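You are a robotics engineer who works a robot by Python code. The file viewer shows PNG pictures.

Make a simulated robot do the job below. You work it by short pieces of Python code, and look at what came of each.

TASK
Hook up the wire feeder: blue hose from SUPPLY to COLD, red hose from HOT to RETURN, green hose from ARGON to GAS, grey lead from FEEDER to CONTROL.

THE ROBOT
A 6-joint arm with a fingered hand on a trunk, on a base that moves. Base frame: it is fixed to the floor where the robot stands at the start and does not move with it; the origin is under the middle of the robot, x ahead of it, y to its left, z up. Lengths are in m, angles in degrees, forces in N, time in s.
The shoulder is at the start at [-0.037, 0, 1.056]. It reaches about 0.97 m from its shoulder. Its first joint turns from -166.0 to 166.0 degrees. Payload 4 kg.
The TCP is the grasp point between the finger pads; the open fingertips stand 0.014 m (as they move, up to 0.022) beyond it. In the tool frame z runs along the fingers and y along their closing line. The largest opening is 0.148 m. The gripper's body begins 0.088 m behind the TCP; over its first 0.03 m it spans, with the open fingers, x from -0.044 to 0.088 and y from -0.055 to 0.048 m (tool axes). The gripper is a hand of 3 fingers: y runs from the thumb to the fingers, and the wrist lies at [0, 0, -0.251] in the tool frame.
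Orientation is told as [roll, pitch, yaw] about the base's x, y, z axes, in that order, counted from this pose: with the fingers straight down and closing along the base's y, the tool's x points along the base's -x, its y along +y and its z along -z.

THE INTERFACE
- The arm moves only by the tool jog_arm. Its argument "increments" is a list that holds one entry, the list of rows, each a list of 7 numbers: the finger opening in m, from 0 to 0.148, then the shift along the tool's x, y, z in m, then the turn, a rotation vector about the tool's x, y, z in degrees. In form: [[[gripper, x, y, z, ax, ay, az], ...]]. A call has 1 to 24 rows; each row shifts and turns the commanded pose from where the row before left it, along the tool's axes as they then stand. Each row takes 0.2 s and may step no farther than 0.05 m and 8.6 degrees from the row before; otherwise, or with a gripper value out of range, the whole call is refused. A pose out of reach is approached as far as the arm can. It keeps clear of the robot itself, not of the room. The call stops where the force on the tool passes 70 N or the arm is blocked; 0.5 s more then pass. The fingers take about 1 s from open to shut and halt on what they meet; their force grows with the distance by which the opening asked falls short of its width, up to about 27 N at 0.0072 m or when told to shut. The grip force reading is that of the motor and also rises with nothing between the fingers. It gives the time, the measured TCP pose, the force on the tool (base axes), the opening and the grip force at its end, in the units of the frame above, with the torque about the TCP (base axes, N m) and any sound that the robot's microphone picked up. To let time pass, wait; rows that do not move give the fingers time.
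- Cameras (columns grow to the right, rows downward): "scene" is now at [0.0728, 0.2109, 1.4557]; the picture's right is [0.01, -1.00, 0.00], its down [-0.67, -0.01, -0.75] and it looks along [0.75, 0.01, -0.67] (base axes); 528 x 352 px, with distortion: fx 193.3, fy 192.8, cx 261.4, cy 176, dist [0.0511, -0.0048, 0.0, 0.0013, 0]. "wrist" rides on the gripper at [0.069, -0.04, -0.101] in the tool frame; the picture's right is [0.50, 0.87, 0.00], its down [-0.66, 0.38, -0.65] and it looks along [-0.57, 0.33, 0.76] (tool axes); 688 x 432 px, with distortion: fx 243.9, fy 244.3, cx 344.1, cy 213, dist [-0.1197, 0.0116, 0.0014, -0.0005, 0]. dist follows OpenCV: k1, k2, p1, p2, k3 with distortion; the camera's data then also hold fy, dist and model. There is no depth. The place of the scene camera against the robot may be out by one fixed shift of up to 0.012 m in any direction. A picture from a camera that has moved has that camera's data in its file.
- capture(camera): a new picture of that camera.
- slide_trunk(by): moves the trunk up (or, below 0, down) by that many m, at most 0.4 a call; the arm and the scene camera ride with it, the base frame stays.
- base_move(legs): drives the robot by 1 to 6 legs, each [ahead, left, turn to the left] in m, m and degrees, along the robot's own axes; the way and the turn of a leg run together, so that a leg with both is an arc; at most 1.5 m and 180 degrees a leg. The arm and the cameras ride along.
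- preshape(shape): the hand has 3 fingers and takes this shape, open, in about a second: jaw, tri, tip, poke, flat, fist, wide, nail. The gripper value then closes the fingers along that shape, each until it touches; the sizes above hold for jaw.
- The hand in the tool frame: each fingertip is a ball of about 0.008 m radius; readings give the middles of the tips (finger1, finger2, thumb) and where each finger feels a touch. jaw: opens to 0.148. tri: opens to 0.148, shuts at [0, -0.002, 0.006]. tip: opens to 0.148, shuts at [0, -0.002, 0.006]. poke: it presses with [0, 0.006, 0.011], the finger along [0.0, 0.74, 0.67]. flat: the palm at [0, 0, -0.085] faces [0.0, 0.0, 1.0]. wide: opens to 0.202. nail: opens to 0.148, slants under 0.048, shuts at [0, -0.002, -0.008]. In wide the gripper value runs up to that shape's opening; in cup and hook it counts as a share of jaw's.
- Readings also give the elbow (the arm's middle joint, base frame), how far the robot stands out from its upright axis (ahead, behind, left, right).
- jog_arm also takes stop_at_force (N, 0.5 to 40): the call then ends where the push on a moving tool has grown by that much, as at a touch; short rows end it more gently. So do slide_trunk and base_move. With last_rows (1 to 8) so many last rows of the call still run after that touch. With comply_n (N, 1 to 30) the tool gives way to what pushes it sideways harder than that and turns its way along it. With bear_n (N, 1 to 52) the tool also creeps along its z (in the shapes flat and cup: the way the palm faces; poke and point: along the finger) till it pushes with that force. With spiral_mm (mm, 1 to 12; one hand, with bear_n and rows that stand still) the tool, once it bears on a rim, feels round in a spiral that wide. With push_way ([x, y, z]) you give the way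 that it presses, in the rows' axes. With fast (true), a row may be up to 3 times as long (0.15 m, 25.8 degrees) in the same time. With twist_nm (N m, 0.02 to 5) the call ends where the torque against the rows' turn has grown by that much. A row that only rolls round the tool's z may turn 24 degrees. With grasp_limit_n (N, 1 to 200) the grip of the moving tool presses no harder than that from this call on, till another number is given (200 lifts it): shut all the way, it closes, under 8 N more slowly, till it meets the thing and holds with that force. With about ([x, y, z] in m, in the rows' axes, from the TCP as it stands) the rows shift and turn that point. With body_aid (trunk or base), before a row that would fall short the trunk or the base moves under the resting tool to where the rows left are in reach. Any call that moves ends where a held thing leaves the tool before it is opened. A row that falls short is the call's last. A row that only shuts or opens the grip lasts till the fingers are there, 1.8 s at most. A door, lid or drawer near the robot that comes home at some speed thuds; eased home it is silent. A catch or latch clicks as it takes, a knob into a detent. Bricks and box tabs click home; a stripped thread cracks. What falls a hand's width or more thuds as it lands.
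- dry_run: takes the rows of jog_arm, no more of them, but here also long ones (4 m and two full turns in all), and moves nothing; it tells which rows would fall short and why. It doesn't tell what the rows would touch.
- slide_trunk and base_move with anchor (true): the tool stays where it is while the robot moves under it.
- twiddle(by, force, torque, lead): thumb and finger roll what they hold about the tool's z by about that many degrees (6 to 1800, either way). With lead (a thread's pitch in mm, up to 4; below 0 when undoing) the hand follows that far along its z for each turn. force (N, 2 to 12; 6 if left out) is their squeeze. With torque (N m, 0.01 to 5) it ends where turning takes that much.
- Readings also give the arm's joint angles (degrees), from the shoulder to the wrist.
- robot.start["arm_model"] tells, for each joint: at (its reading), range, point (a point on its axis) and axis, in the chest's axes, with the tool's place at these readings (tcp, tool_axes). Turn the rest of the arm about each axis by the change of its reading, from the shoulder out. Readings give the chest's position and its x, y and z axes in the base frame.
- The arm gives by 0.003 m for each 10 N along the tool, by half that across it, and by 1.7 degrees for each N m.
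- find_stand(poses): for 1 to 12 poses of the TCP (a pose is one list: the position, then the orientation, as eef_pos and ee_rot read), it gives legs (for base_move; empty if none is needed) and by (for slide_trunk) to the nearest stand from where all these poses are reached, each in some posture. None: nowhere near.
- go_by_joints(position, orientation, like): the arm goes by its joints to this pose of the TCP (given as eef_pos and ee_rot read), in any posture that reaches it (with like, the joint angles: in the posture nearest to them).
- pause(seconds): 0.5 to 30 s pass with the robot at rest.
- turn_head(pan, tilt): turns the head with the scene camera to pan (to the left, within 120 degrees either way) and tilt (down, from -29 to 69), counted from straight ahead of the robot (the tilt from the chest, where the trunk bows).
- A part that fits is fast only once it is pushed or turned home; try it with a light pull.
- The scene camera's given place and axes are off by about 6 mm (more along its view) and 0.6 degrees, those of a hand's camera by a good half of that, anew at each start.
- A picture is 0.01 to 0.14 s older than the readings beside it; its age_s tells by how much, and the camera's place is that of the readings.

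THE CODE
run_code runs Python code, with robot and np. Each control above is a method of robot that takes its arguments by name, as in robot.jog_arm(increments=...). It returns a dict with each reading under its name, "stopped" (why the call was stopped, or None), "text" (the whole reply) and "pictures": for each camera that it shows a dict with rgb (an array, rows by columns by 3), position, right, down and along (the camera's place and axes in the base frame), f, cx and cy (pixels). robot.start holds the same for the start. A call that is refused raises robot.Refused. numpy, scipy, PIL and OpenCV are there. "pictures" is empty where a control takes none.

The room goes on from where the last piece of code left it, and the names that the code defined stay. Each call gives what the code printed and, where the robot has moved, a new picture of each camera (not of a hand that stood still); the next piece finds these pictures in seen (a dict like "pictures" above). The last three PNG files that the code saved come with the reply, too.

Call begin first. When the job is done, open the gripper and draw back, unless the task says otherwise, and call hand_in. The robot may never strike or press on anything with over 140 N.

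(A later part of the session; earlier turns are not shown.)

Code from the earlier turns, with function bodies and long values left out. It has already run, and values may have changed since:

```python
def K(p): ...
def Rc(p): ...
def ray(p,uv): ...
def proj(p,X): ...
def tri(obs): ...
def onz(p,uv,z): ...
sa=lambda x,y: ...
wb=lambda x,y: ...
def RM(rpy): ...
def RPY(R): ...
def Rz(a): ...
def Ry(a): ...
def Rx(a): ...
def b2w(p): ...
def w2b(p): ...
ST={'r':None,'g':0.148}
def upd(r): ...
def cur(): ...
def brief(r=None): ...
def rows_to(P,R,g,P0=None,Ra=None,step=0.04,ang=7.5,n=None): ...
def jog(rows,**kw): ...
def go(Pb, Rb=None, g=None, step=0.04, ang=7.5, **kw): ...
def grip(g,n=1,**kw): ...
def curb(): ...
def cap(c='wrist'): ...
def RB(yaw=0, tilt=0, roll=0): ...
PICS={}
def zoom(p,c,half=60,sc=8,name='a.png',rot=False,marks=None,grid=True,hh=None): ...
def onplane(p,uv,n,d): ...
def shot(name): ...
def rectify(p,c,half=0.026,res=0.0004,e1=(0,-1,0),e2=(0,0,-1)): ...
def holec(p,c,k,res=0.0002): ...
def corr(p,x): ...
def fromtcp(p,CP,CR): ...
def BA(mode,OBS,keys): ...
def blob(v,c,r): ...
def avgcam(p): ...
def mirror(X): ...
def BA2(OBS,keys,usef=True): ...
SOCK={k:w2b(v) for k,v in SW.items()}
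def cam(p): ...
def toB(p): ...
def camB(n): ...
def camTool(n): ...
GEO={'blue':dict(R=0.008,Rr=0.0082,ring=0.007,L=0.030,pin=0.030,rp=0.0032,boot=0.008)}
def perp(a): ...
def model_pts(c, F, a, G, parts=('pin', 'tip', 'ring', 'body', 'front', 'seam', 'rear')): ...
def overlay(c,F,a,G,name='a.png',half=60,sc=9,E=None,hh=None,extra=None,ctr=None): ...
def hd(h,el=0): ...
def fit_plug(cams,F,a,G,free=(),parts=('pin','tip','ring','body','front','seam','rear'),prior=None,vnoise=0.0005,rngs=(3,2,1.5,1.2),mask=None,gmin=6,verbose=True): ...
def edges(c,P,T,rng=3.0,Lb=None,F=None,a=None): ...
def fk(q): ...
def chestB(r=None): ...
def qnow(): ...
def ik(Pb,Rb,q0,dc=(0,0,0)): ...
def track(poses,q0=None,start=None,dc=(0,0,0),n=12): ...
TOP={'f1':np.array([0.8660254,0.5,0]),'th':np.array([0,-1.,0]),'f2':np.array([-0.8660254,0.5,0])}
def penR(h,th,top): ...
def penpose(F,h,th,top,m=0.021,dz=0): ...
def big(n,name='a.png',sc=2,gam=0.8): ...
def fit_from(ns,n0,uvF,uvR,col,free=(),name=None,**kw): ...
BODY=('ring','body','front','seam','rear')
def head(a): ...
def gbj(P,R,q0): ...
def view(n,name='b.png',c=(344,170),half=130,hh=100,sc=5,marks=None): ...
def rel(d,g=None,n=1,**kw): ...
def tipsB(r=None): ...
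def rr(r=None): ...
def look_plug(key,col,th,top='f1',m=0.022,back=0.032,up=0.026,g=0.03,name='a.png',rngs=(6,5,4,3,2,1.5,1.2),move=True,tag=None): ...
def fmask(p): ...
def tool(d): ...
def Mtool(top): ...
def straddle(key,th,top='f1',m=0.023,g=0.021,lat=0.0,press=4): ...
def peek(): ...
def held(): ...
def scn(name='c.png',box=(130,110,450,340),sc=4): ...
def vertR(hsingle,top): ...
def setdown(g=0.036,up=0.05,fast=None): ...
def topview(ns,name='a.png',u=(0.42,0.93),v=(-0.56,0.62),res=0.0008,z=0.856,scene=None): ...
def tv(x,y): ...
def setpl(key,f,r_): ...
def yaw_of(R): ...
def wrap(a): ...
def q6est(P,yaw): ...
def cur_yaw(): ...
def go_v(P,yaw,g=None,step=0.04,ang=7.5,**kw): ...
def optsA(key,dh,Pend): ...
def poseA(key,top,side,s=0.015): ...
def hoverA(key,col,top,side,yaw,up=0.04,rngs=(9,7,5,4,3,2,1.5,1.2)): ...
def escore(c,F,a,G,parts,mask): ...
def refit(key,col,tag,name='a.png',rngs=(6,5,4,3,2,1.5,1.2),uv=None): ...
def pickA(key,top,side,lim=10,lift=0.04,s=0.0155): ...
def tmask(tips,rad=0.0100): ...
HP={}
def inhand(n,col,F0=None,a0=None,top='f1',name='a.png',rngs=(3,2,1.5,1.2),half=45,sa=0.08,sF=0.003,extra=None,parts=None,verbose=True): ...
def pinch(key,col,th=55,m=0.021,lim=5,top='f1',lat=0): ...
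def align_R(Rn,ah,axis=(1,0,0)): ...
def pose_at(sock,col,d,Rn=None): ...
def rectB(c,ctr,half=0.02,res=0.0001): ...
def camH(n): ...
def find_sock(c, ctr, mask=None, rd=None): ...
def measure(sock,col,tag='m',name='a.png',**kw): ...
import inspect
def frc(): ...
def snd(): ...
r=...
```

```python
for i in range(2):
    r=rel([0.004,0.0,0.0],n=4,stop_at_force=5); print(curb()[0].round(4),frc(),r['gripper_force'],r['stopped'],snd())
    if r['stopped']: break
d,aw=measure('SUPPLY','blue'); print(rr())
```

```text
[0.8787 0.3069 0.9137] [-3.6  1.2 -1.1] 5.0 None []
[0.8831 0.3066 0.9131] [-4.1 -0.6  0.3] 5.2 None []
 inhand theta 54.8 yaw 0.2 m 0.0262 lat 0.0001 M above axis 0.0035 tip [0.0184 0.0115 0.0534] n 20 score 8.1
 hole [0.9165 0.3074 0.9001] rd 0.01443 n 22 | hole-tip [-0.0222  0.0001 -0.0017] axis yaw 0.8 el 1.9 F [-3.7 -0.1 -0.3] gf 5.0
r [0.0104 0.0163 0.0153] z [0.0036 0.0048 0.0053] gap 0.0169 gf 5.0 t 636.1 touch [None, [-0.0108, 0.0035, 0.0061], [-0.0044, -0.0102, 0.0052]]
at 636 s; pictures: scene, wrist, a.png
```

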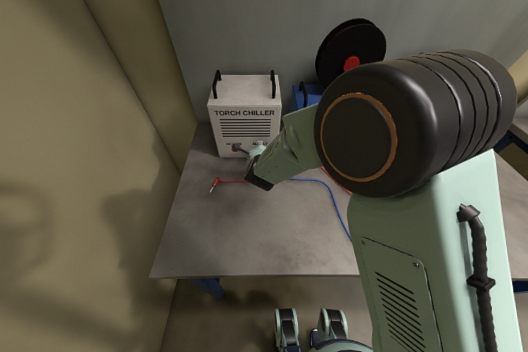

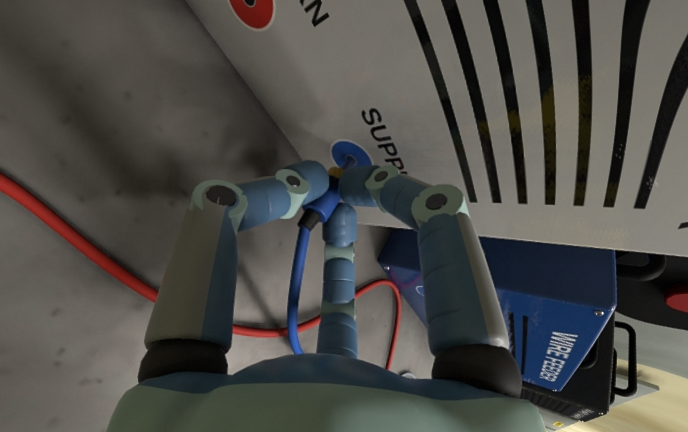

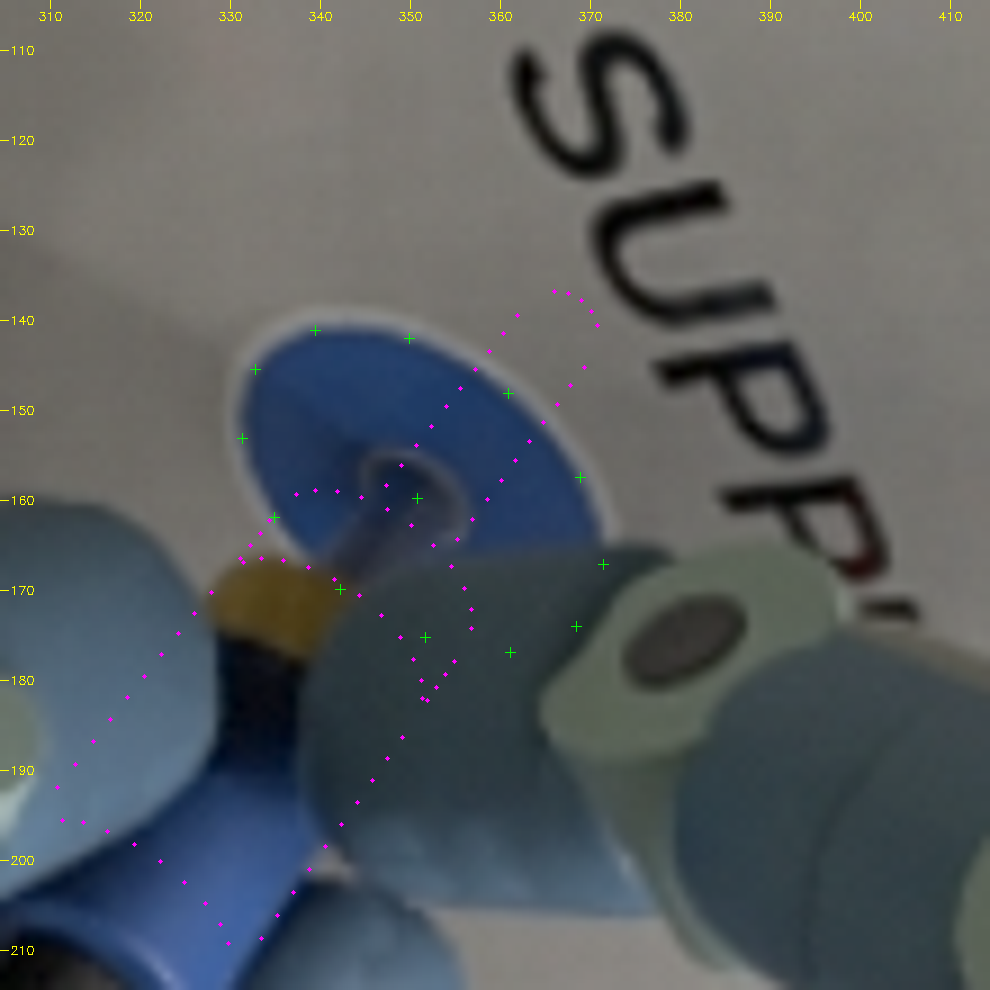

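```python
r=rel([-0.001,0,0],n=1); r=grip(0.026,4); r=upd(robot.pause(seconds=0.8)); print(rr(),frc())
shot('s1'); view('s1','a.png',c=(340,185),half=60,hh=60,sc=8) if False else None
print(TOP)
```

```text
r [0.0219 0.0213 0.0212] z [0.0066 0.0051 0.0059] gap 0.0253 gf 0.0 t 639.0 touch None [0.5 0.1 0.6]
{'f1': array([0.866, 0.5  , 0.   ]), 'th': array([ 0., -1.,  0.]), 'f2': array([-0.866,  0.5  ,  0.   ])}
at 640 s; pictures: scene, wrist
```

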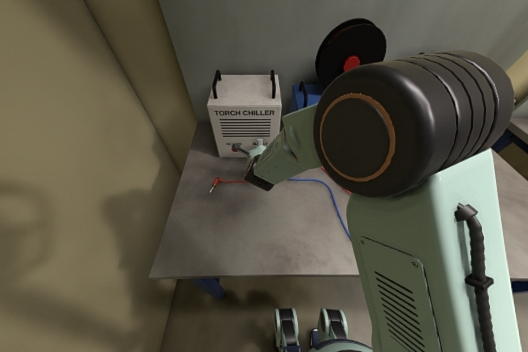

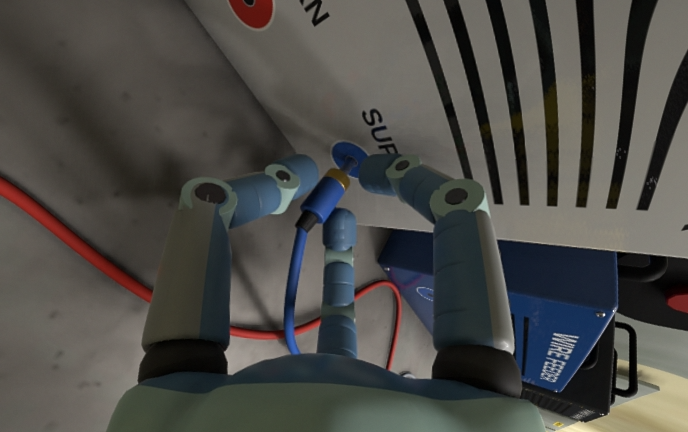

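```python
def depth(sock,col,gap0,tag='d',name='a.png',new=True,rngs=(4,3,2,1.5,1.2)):
    # plug sitting in a socket: gap between its front face and the panel
    if new: shot(tag)
    c,Pt,Rt=camH(tag); G=GEO[col]; mk=fmask(PICS[tag]); tm=tmask(PICS[tag]['tips'],0.012); ct=camTool(tag); U=np.array([1.,0,0])
    H=SOCK[sock].copy()
    def mask(X):
        ok=tm(ct,(X-Pt)@Rt,None); o=c['position']; d=X-o; d/=np.linalg.norm(d,axis=1)[:,None]
        for s_ in np.arange(-0.04-gap0,0,0.002):
            C=H+s_*U-o; ok&=np.linalg.norm(C-(d@C)[:,None]*d,axis=1)>(0.0095 if s_<-gap0+0.002 else 0.005)
        return ok
    H,rd,n=find_sock(c,H,mask)
    def pr(F,a):
        X=F+a*(H[0]-F[0])/a[0]; return list((X-H)[1:]/0.0004)+list(a[1:]/0.05)
    best=None
    for ds in(0,-0.004,0.004):
        F,a,_,_,E=fit_plug([c],H-(gap0+ds)*U,U,G,parts=BODY,prior=pr,mask=mk,rngs=rngs,verbose=False); sc=escore(c,F,a,G,BODY,mk)
        if best is None or sc>best[0]: best=(sc,F,a,E)
    sc,F,a,E=best; ph=np.radians(np.arange(0,360,30)); ring=np.r_[H+rd*np.c_[0*ph,np.cos(ph),np.sin(ph)],[H]]
    overlay(c,F,a,G,name,half=55,sc=9,E=E[0],extra=proj(c,ring),ctr=proj(c,(F-0.01*a)[None])[0])
    print(' hole',H,'n',n,'gap',round(H[0]-F[0],4),'F',F,'yaw',round(head(a),1),'el',round(np.degrees(np.arcsin(a[2])),1),'score',round(sc,1))
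    HP.update(Fw=F,aw=a,Hs=H); return H[0]-F[0]
def chuck_pose(F,s=0.021,th=72,top='f1',a=np.array([1.,0,0])):
    R=penR(0,th,top); return np.array(F)-s*a-R@np.array([0,0,0.006]),R
gp=depth('SUPPLY','blue',0.016,name='b.png')
P,R=chuck_pose(HP['Fw'],a=HP['aw']); print(P,curb()[0]); print(track([(P,R)]))
```

```text
hole [0.9165 0.309  0.901 ] n 22 gap 0.0156 F [0.9009 0.3086 0.9003] yaw 1.5 el 1.7 score 25.6
[0.8742 0.3081 0.9016] [0.8823 0.3081 0.9137]
q [-29.  35. 118.  33. -59.  46.] margin [135.  83.  29. 121.  56. 126.] min|q5| 36 err 0.0 elbow [0.52 0.22 1.3 ] wrist [0.64 0.31 0.98]
[-28.7053  35.4905 117.939   32.8063 -59.0949  45.7054]
at 640 s; pictures: scene, wrist, b.png
```

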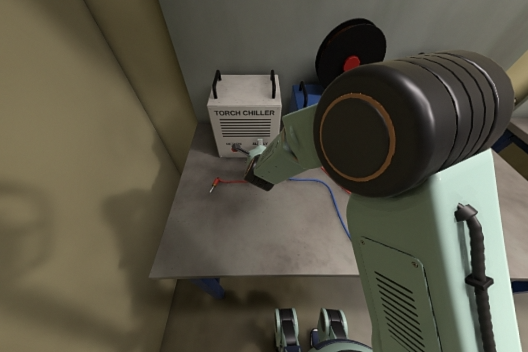

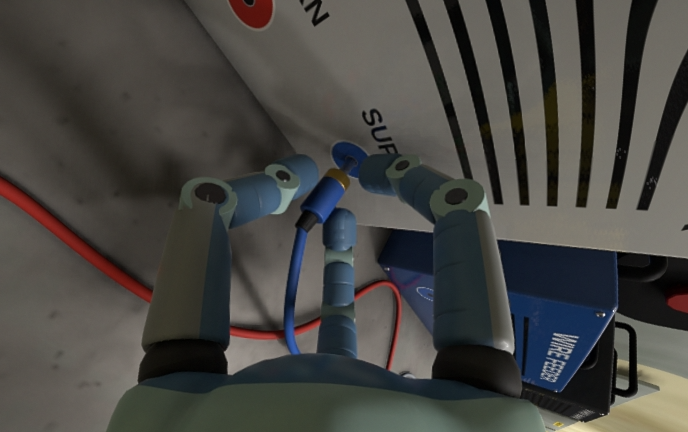

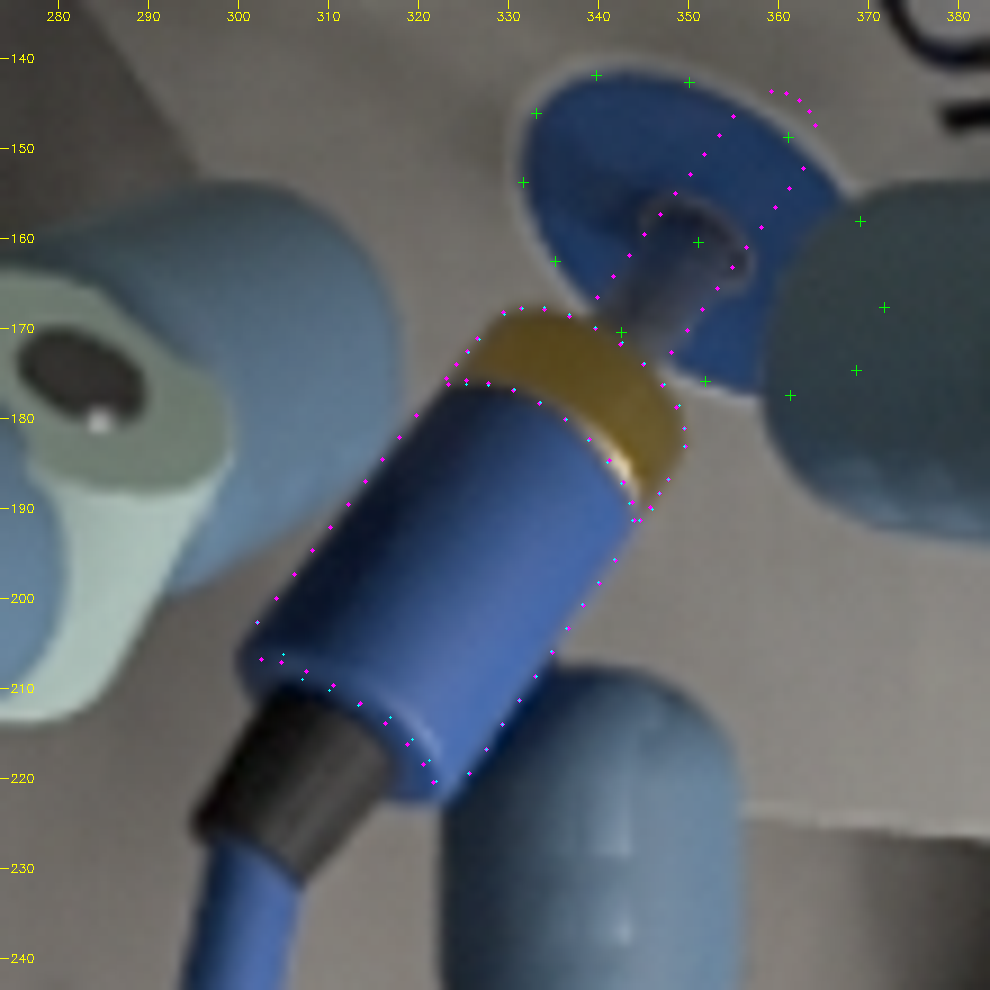

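```python
r=grip(0.034,2)
r=go(P,R,step=0.004,ang=2.5,stop_at_force=4); print(r['stopped'],frc(),rr())
gp=depth('SUPPLY','blue',0.0156)
def centring():
    T=tipsB(); F,a=HP['Fw'],HP['aw']; W=T-F; s=-(W@a); rad=W+s[:,None]*a
    c=rad.mean(0); print(' tips s',s.round(4),'rad',np.linalg.norm(rad,axis=1).round(4),'centre off',c.round(4)); return c
centring()
```

```text
None [-0.  -0.2 -0.6] r [0.0253 0.0247 0.0251] z [0.0063 0.0053 0.0055] gap 0.0330 gf 0.0 t 642.7 touch None
 hole [0.9165 0.308  0.9007] n 26 gap 0.0134 F [0.903  0.3071 0.8993] yaw 4.2 el 5.0 score 24.8
 tips s [0.0117 0.0286 0.0255] rad [0.0247 0.022  0.0253] centre off [-0.0003  0.0011  0.002 ]
at 643 s; pictures: scene, wrist, a.png
```

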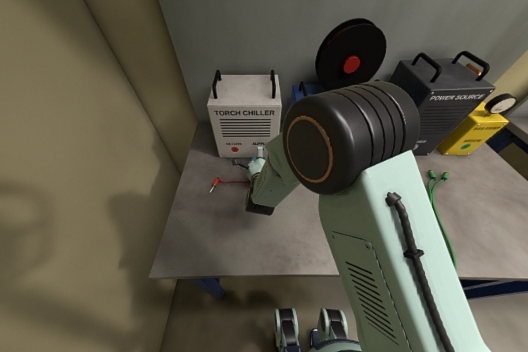

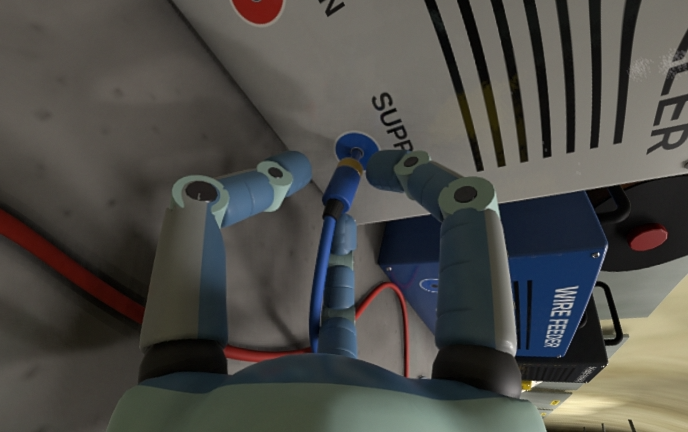

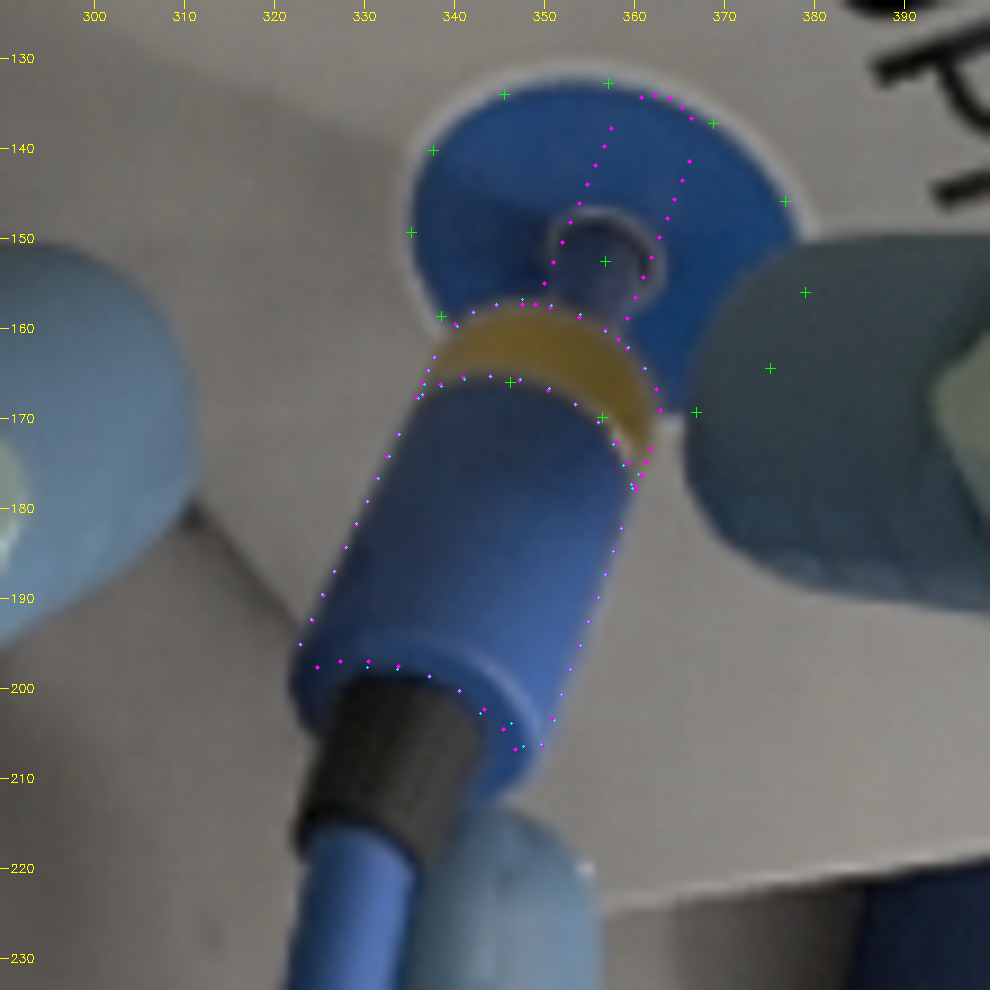

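```python
r=grip(0.0,3,grasp_limit_n=15); r=upd(robot.pause(seconds=0.6)); print(rr(),frc())
shot('c0'); view('c0','b.png',c=(345,180),half=60,hh=55,sc=8)
for i in range(3):
    r=rel([0.003,0.0,0.0],n=3,stop_at_force=15); print(curb()[0].round(4),frc(),r['gripper_force'],r['stopped'],snd())
    if r['stopped']: break
print(rr()); shot('c1'); view('c1','a.png',c=(345,180),half=60,hh=55,sc=8);
```

```text
r [0.0142 0.0131 0.0121] z [0.0067 0.0058 0.0059] gap 0.0109 gf 10.8 t 645.5 touch [[0.0077, 0.0044, 0.0078], [-0.0075, 0.0042, 0.0051], [-0.0003, -0.008, 0.0047]] [-0.4 -1.5  0.4]
[0.8776 0.3079 0.9012] [-3.7 -0.7  0.7] 15.0 None []
[0.8783 0.3065 0.9007] [-5.4 -0.2 -0.6] 15.0 None []
[0.8801 0.3077 0.9016] [-9.1 -0.3  0.9] 15.1 None []
r [0.0139 0.0141 0.0126] z [0.0045 0.0064 0.0052] gap 0.0113 gf 15.1 t 648.9 touch [[0.0065, 0.0046, 0.0075], [-0.008, 0.004, 0.005], [0.0008, -0.0077, 0.0049]]
at 649 s; pictures: scene, wrist, b.png, a.png
```

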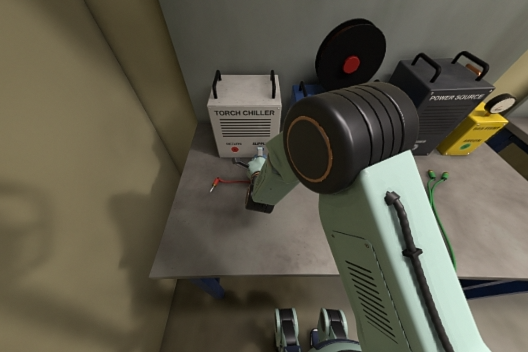

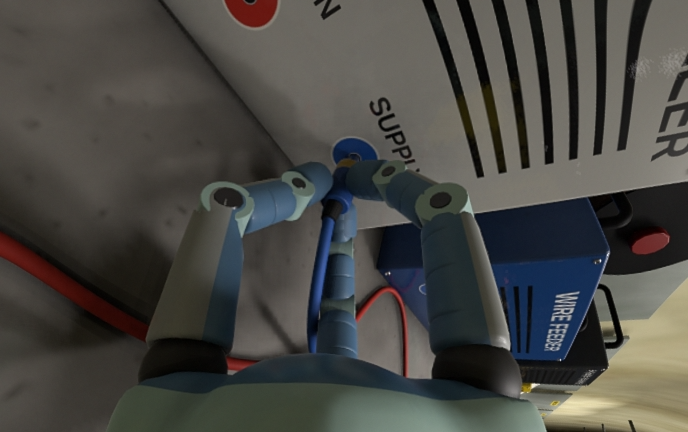

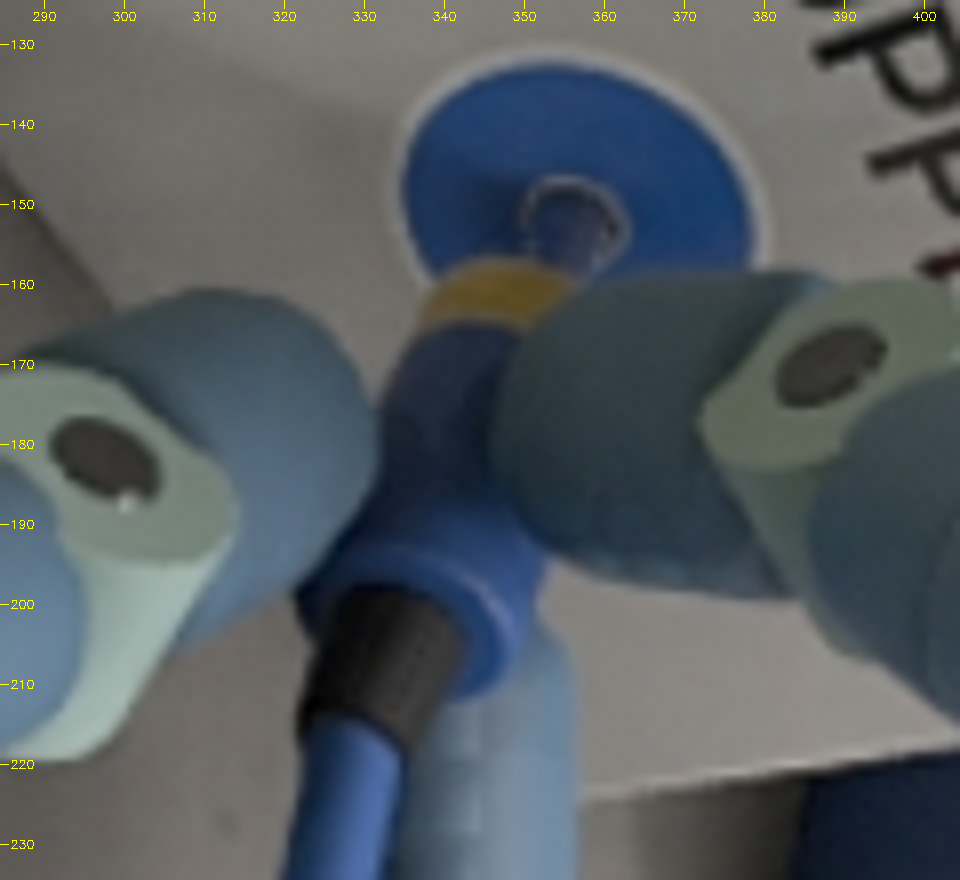

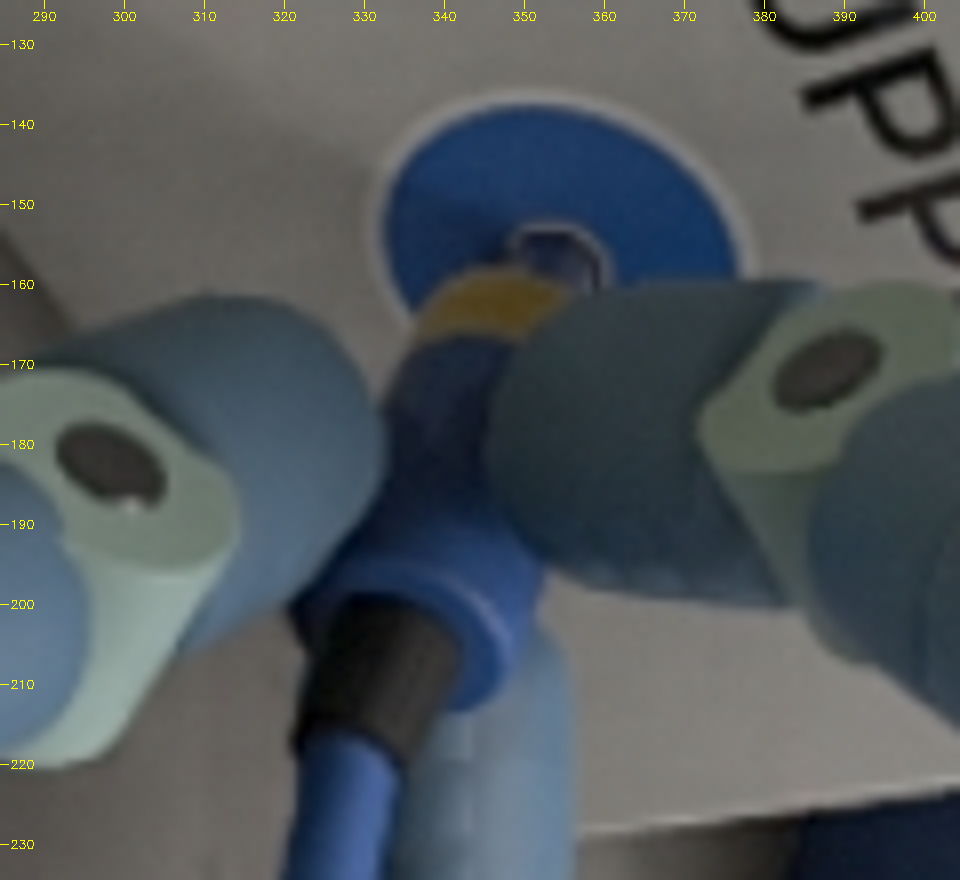

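```python
for i in range(5):
    r=rel([0.003,0.0,0.0],n=3,stop_at_force=15); print(curb()[0].round(4),frc(),r['gripper_force'],r['stopped'],snd())
    if r['stopped'] or frc()[0]<-22: break
print(rr()); print(r['text']); shot('c1'); view('c1','a.png',c=(345,180),half=60,hh=55,sc=8);
```

```text
[0.8814 0.307  0.9014] [-12.8  -0.1   0.9] 15.4 None []
[0.8864 0.3069 0.9008] [-10.2   0.3   1. ] 15.4 None []
[0.8891 0.3085 0.9012] [-10.3  -0.7  -0.4] 15.5 None []
[0.8909 0.3071 0.9018] [-11.7  -1.2   0.9] 14.8 None [('heard', 'snap')]
[0.8913 0.3076 0.9003] [-17.3  -1.3   0.8] 15.0 None []
r [0.0136 0.0137 0.0116] z [0.0055 0.0055 0.0053] gap 0.0121 gf 15.0 t 654.0 touch [[0.0067, 0.0056, 0.0062], [-0.008, 0.0041, 0.0054], [0.0001, -0.0088, 0.0046]]
clock: 654.0
eef_pos: [0.8107, 0.4815, 0.9003]
ee_rot: [56.8, 55.5, -106.9]
ft_force: [-16.7, -4.8, 0.8]
wrist_torque: [-0.03, 0.04, -0.03]
finger_gap: 0.0121
gripper_force: 15.0
shape: jaw
fingertips: [[0.0114, 0.0074, 0.0055], [-0.0124, 0.0059, 0.0055], [0.0003, -0.0116, 0.0053]]
touch: [[0.0067, 0.0056, 0.0062], [-0.008, 0.0041, 0.0054], [0.0001, -0.0088, 0.0046]]
joint angles: [-27.6, 36.5, 0.0, 114.6, 32.7, -56.6, 44.5]
elbow: [0.4736, 0.32, 1.2882]
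joints allow a turn about the tool's z of: [120.0, -210.0]
trunk travel left (down, up): [-0.207, 0.109]
robot x, y, heading: [0.2666, 0.1598, 10.9]
stands out: [0.613, 0.308, 0.334, 0.26]
chest position: [0.2016, 0.146, 1.06]
chest axes: [[0.9668, 0.1868, -0.1745], [-0.1897, 0.9818, 0.0001], [0.1713, 0.033, 0.9847]]
head pan, tilt: [-0.1, 52.0]
at 655 s; pictures: scene, wrist, a.png
```

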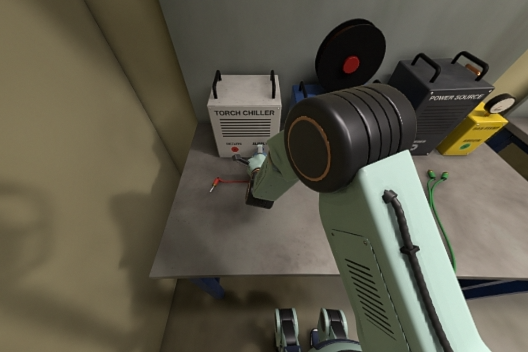

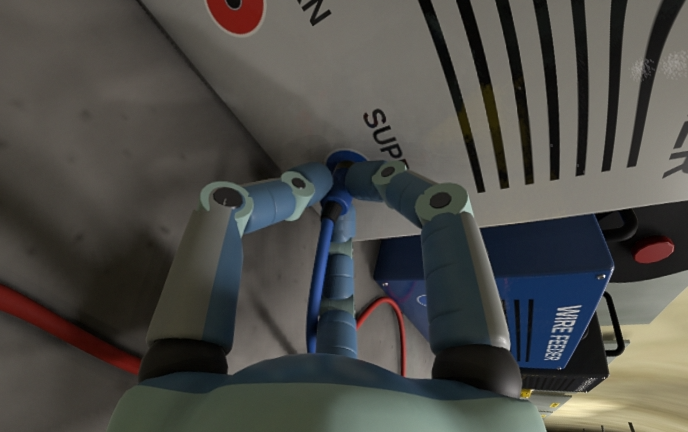

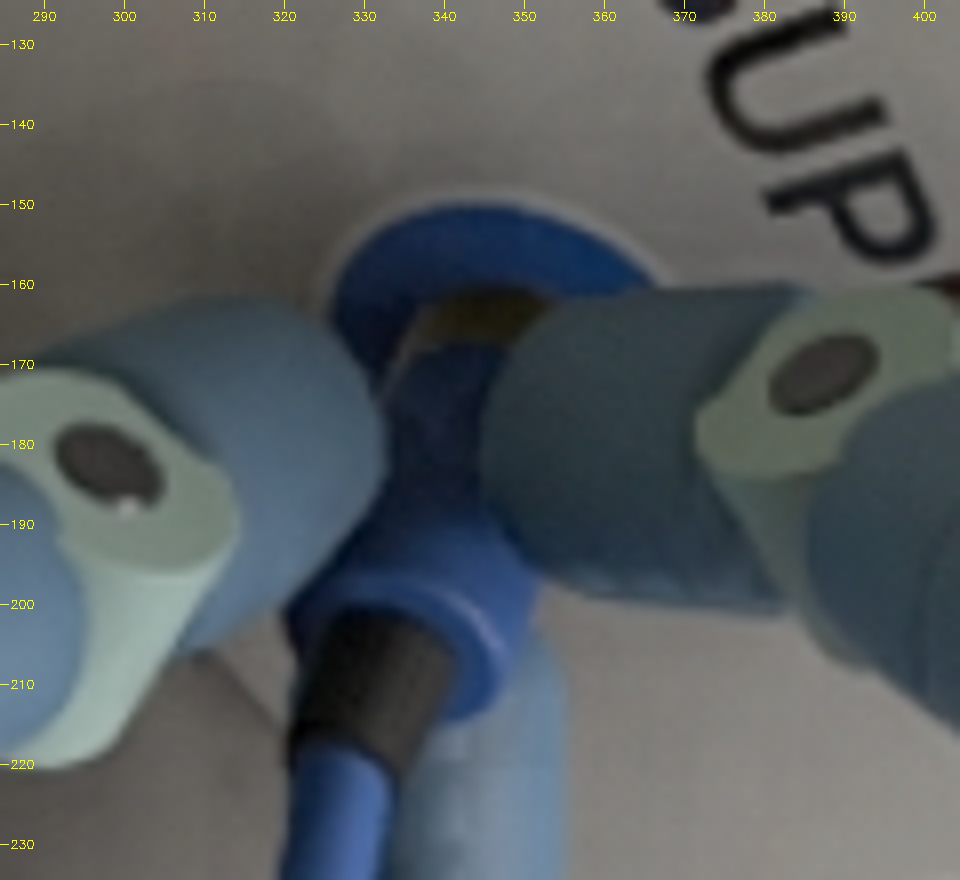

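```python
def tug(fmax=2.5):
    for i in range(12):
        f=frc()[0]; 
        if f>fmax: break
        st=float(np.clip((fmax+0.5-f)*0.0003,0.001,0.004))
        r=rel([-st,0,0],n=1); r=upd(robot.pause(seconds=0.5)); print('  tug',curb()[0].round(4),frc(),snd())
    r=rel([0.001,0,0],n=1)
tug()
r=grip(0.036,4); print(rr())
gp=depth('SUPPLY','blue',0.001)
```

```text
tug [0.8909 0.3076 0.9002] [-9.4 -0.7  1.4] []
  tug [0.8907 0.3084 0.901 ] [-2.9 -1.1 -0.1] []
  tug [0.8903 0.3081 0.9008] [ 0.6 -0.7  2.2] []
  tug [0.89   0.3081 0.9008] [ 3.  -0.4  1.4] []
r [0.0263 0.0263 0.0262] z [0.0063 0.0068 0.0062] gap 0.0377 gf 0.0 t 660.6 touch None
 hole [0.9165 0.3076 0.8999] n 23 gap -0.0001 F [0.9166 0.3077 0.8998] yaw 2.9 el 2.9 score 18.4
at 661 s; pictures: scene, wrist, a.png
```

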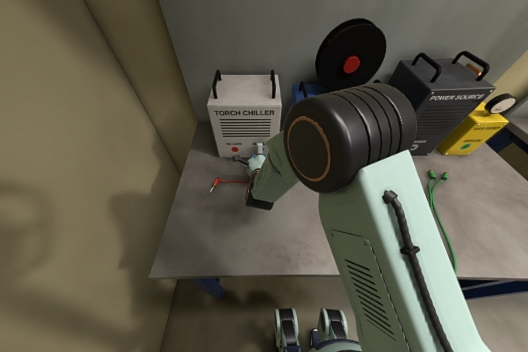

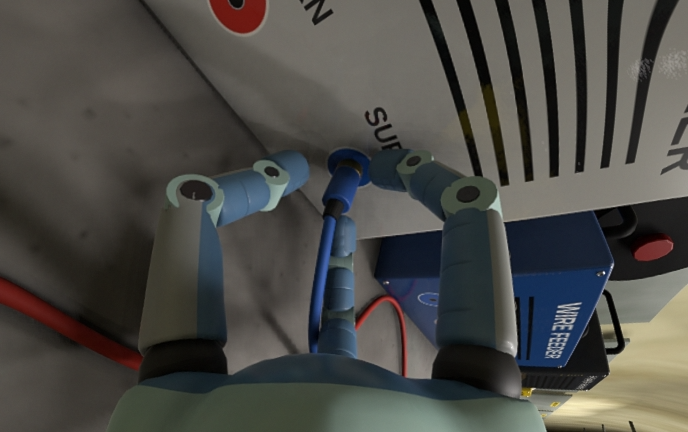

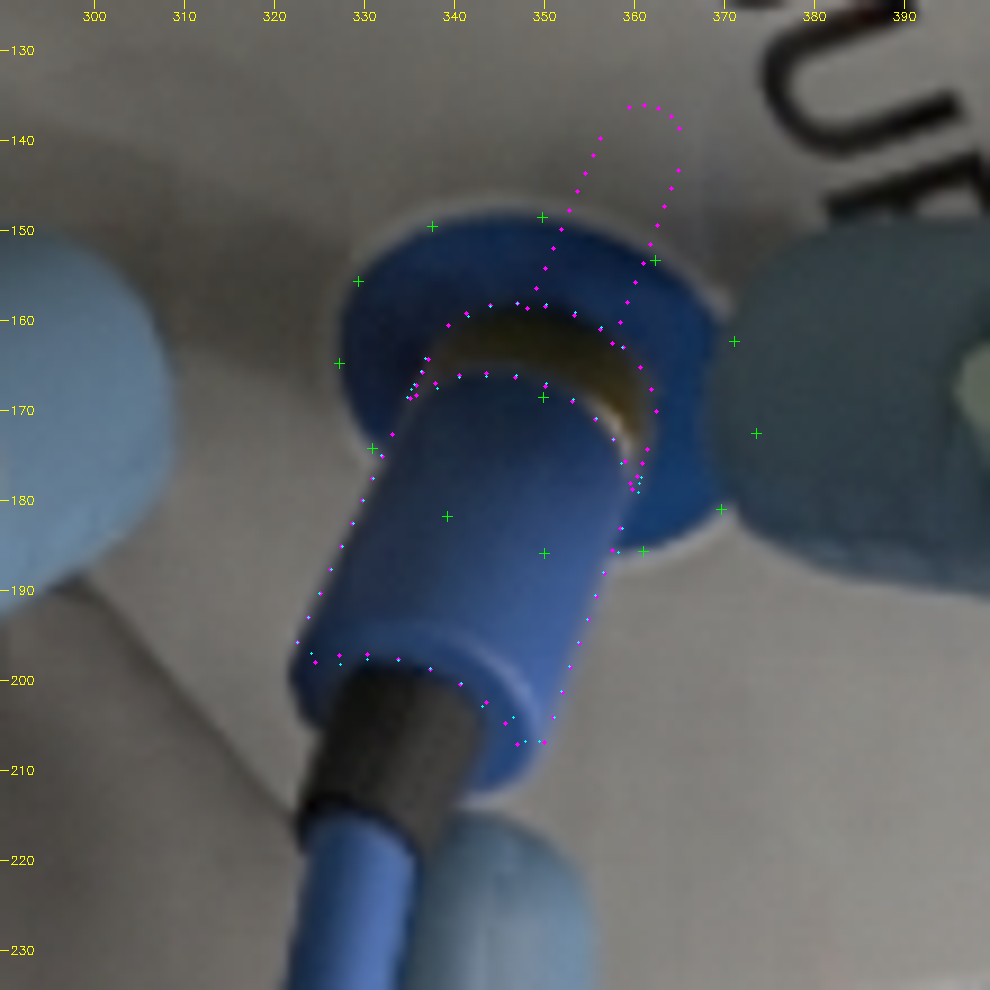

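```python
def leave(g=0.05):
    r=rel([-0.012,0,0.0],g=g,n=2,stop_at_force=4)
    P,R=curb(); r=go(P+[-0.02,0,0.05],penR(0,60,'f1'),step=0.01,ang=3,stop_at_force=4); print(r['stopped'],frc())
    return r
r=leave()
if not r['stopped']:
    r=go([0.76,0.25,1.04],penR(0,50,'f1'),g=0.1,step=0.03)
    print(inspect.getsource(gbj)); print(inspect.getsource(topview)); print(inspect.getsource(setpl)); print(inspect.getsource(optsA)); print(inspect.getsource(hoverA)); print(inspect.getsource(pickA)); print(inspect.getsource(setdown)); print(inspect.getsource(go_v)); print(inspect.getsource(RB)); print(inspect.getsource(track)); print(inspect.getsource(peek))
```

```text
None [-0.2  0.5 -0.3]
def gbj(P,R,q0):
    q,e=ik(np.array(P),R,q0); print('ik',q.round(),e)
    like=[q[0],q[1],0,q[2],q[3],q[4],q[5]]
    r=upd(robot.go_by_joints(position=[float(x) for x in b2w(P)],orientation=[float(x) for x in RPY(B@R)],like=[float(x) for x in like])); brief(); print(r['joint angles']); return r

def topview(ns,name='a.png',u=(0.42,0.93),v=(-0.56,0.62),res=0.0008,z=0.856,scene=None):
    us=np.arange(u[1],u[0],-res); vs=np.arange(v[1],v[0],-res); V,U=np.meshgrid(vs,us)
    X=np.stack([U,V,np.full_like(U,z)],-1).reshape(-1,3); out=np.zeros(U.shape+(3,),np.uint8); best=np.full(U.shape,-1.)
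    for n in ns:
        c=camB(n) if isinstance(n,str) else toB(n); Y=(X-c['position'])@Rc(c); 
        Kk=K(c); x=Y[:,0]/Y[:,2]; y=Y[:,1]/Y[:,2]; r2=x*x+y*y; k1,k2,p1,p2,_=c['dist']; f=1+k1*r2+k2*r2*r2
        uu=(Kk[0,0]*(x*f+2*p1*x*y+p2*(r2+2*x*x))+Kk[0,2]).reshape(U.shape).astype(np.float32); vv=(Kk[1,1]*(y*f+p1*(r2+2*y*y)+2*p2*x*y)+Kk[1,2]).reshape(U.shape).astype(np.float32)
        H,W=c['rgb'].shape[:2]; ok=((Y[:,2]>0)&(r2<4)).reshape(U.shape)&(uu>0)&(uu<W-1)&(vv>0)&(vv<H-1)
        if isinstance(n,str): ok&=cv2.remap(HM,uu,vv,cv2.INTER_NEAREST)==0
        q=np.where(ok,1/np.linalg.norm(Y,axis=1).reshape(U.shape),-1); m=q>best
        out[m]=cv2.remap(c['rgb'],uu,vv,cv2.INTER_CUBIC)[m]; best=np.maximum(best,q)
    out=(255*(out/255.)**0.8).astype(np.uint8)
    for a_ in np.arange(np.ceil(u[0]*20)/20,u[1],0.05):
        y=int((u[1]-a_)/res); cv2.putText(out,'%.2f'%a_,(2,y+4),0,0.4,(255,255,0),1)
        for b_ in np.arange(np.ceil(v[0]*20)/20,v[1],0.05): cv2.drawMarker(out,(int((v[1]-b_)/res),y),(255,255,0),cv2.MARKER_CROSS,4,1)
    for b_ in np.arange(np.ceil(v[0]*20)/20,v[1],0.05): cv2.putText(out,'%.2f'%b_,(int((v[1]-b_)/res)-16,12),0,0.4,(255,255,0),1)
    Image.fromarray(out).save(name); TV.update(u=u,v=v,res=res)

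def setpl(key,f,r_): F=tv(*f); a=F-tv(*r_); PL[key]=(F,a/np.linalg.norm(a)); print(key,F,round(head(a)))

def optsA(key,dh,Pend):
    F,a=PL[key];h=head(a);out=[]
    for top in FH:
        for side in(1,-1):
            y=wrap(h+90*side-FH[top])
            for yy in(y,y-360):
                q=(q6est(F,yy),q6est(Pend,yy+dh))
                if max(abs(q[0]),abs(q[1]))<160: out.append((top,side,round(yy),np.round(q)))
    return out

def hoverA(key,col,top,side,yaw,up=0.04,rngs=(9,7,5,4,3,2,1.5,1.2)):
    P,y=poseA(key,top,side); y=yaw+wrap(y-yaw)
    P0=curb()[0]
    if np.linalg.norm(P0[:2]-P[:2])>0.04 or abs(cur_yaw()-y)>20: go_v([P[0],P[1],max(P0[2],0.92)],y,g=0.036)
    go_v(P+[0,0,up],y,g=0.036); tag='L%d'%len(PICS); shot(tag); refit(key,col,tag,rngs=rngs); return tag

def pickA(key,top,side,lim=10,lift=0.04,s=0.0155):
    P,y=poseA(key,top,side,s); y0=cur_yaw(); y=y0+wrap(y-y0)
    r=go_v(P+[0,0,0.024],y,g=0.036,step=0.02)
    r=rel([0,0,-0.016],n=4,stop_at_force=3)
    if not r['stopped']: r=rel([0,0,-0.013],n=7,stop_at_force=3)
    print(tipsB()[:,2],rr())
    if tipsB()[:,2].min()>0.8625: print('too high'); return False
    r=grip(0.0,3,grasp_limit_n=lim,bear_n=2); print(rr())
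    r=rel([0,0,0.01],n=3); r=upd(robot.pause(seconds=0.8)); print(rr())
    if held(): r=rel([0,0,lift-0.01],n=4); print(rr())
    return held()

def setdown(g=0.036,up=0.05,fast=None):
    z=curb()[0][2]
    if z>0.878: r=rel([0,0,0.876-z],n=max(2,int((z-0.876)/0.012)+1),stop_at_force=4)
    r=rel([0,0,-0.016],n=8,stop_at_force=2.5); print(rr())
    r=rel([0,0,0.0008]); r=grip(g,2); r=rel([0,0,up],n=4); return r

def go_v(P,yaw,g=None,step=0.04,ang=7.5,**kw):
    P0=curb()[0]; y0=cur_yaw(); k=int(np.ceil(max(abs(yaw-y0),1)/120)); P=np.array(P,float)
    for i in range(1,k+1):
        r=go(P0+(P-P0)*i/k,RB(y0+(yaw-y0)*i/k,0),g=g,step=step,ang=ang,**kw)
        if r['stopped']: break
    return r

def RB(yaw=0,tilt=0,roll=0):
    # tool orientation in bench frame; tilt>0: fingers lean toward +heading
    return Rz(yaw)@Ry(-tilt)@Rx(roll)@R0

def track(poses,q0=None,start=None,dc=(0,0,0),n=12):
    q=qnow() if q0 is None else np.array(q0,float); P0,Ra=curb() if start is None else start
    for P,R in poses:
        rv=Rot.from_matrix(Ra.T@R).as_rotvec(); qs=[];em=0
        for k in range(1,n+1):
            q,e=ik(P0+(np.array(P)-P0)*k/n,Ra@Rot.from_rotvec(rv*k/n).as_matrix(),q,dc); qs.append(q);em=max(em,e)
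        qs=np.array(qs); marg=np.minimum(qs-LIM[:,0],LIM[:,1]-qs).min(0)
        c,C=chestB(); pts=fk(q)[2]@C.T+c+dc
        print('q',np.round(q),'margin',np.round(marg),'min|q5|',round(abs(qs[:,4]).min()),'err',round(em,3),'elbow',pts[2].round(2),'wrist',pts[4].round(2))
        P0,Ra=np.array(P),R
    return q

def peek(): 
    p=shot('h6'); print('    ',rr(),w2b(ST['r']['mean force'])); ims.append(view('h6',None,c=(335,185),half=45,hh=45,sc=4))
at 666 s; pictures: scene, wrist
```

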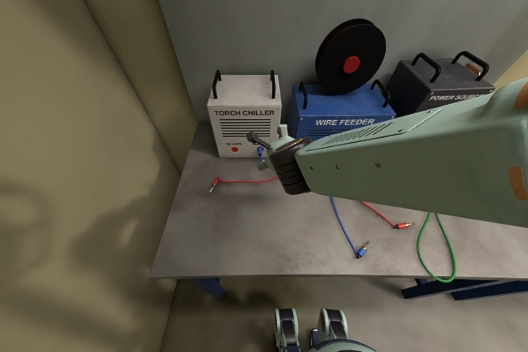

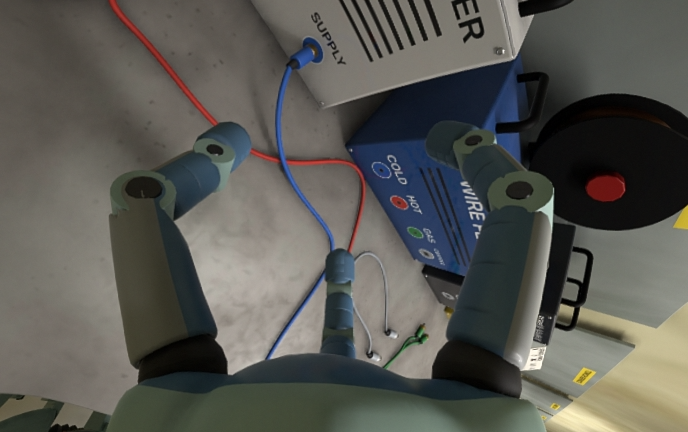

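```python
r=go([0.70,0.2,1.06],penR(0,40,'f1'),g=0.148,step=0.04)
gbj([0.66,0.12,1.04],RB(-30,0),[-20,10,110,0,60,-80])
r=go_v([0.68,0.16,0.99],-30,g=0.148); shot('t1')
r=go_v([0.63,-0.03,0.99],-30,g=0.148); shot('t2')
topview(['t1','t2'])
```

```text
ik [ -4.  -3. 112.  -1.  61. -57.] 9.057313760942474e-12
t 670.4 posB [0.6594 0.1197 1.0395] rpy [-0.2, 0.2, -18.5] F_B [-0.2 -0.1  0.3] T_B [-0.04  0.03  0.02] gap 0.1479 gf 0.0 stop None
[-3.5, -3.4, 0.0, 111.9, -0.7, 61.6, -56.8]
at 674 s; pictures: scene, wrist, a.png
```

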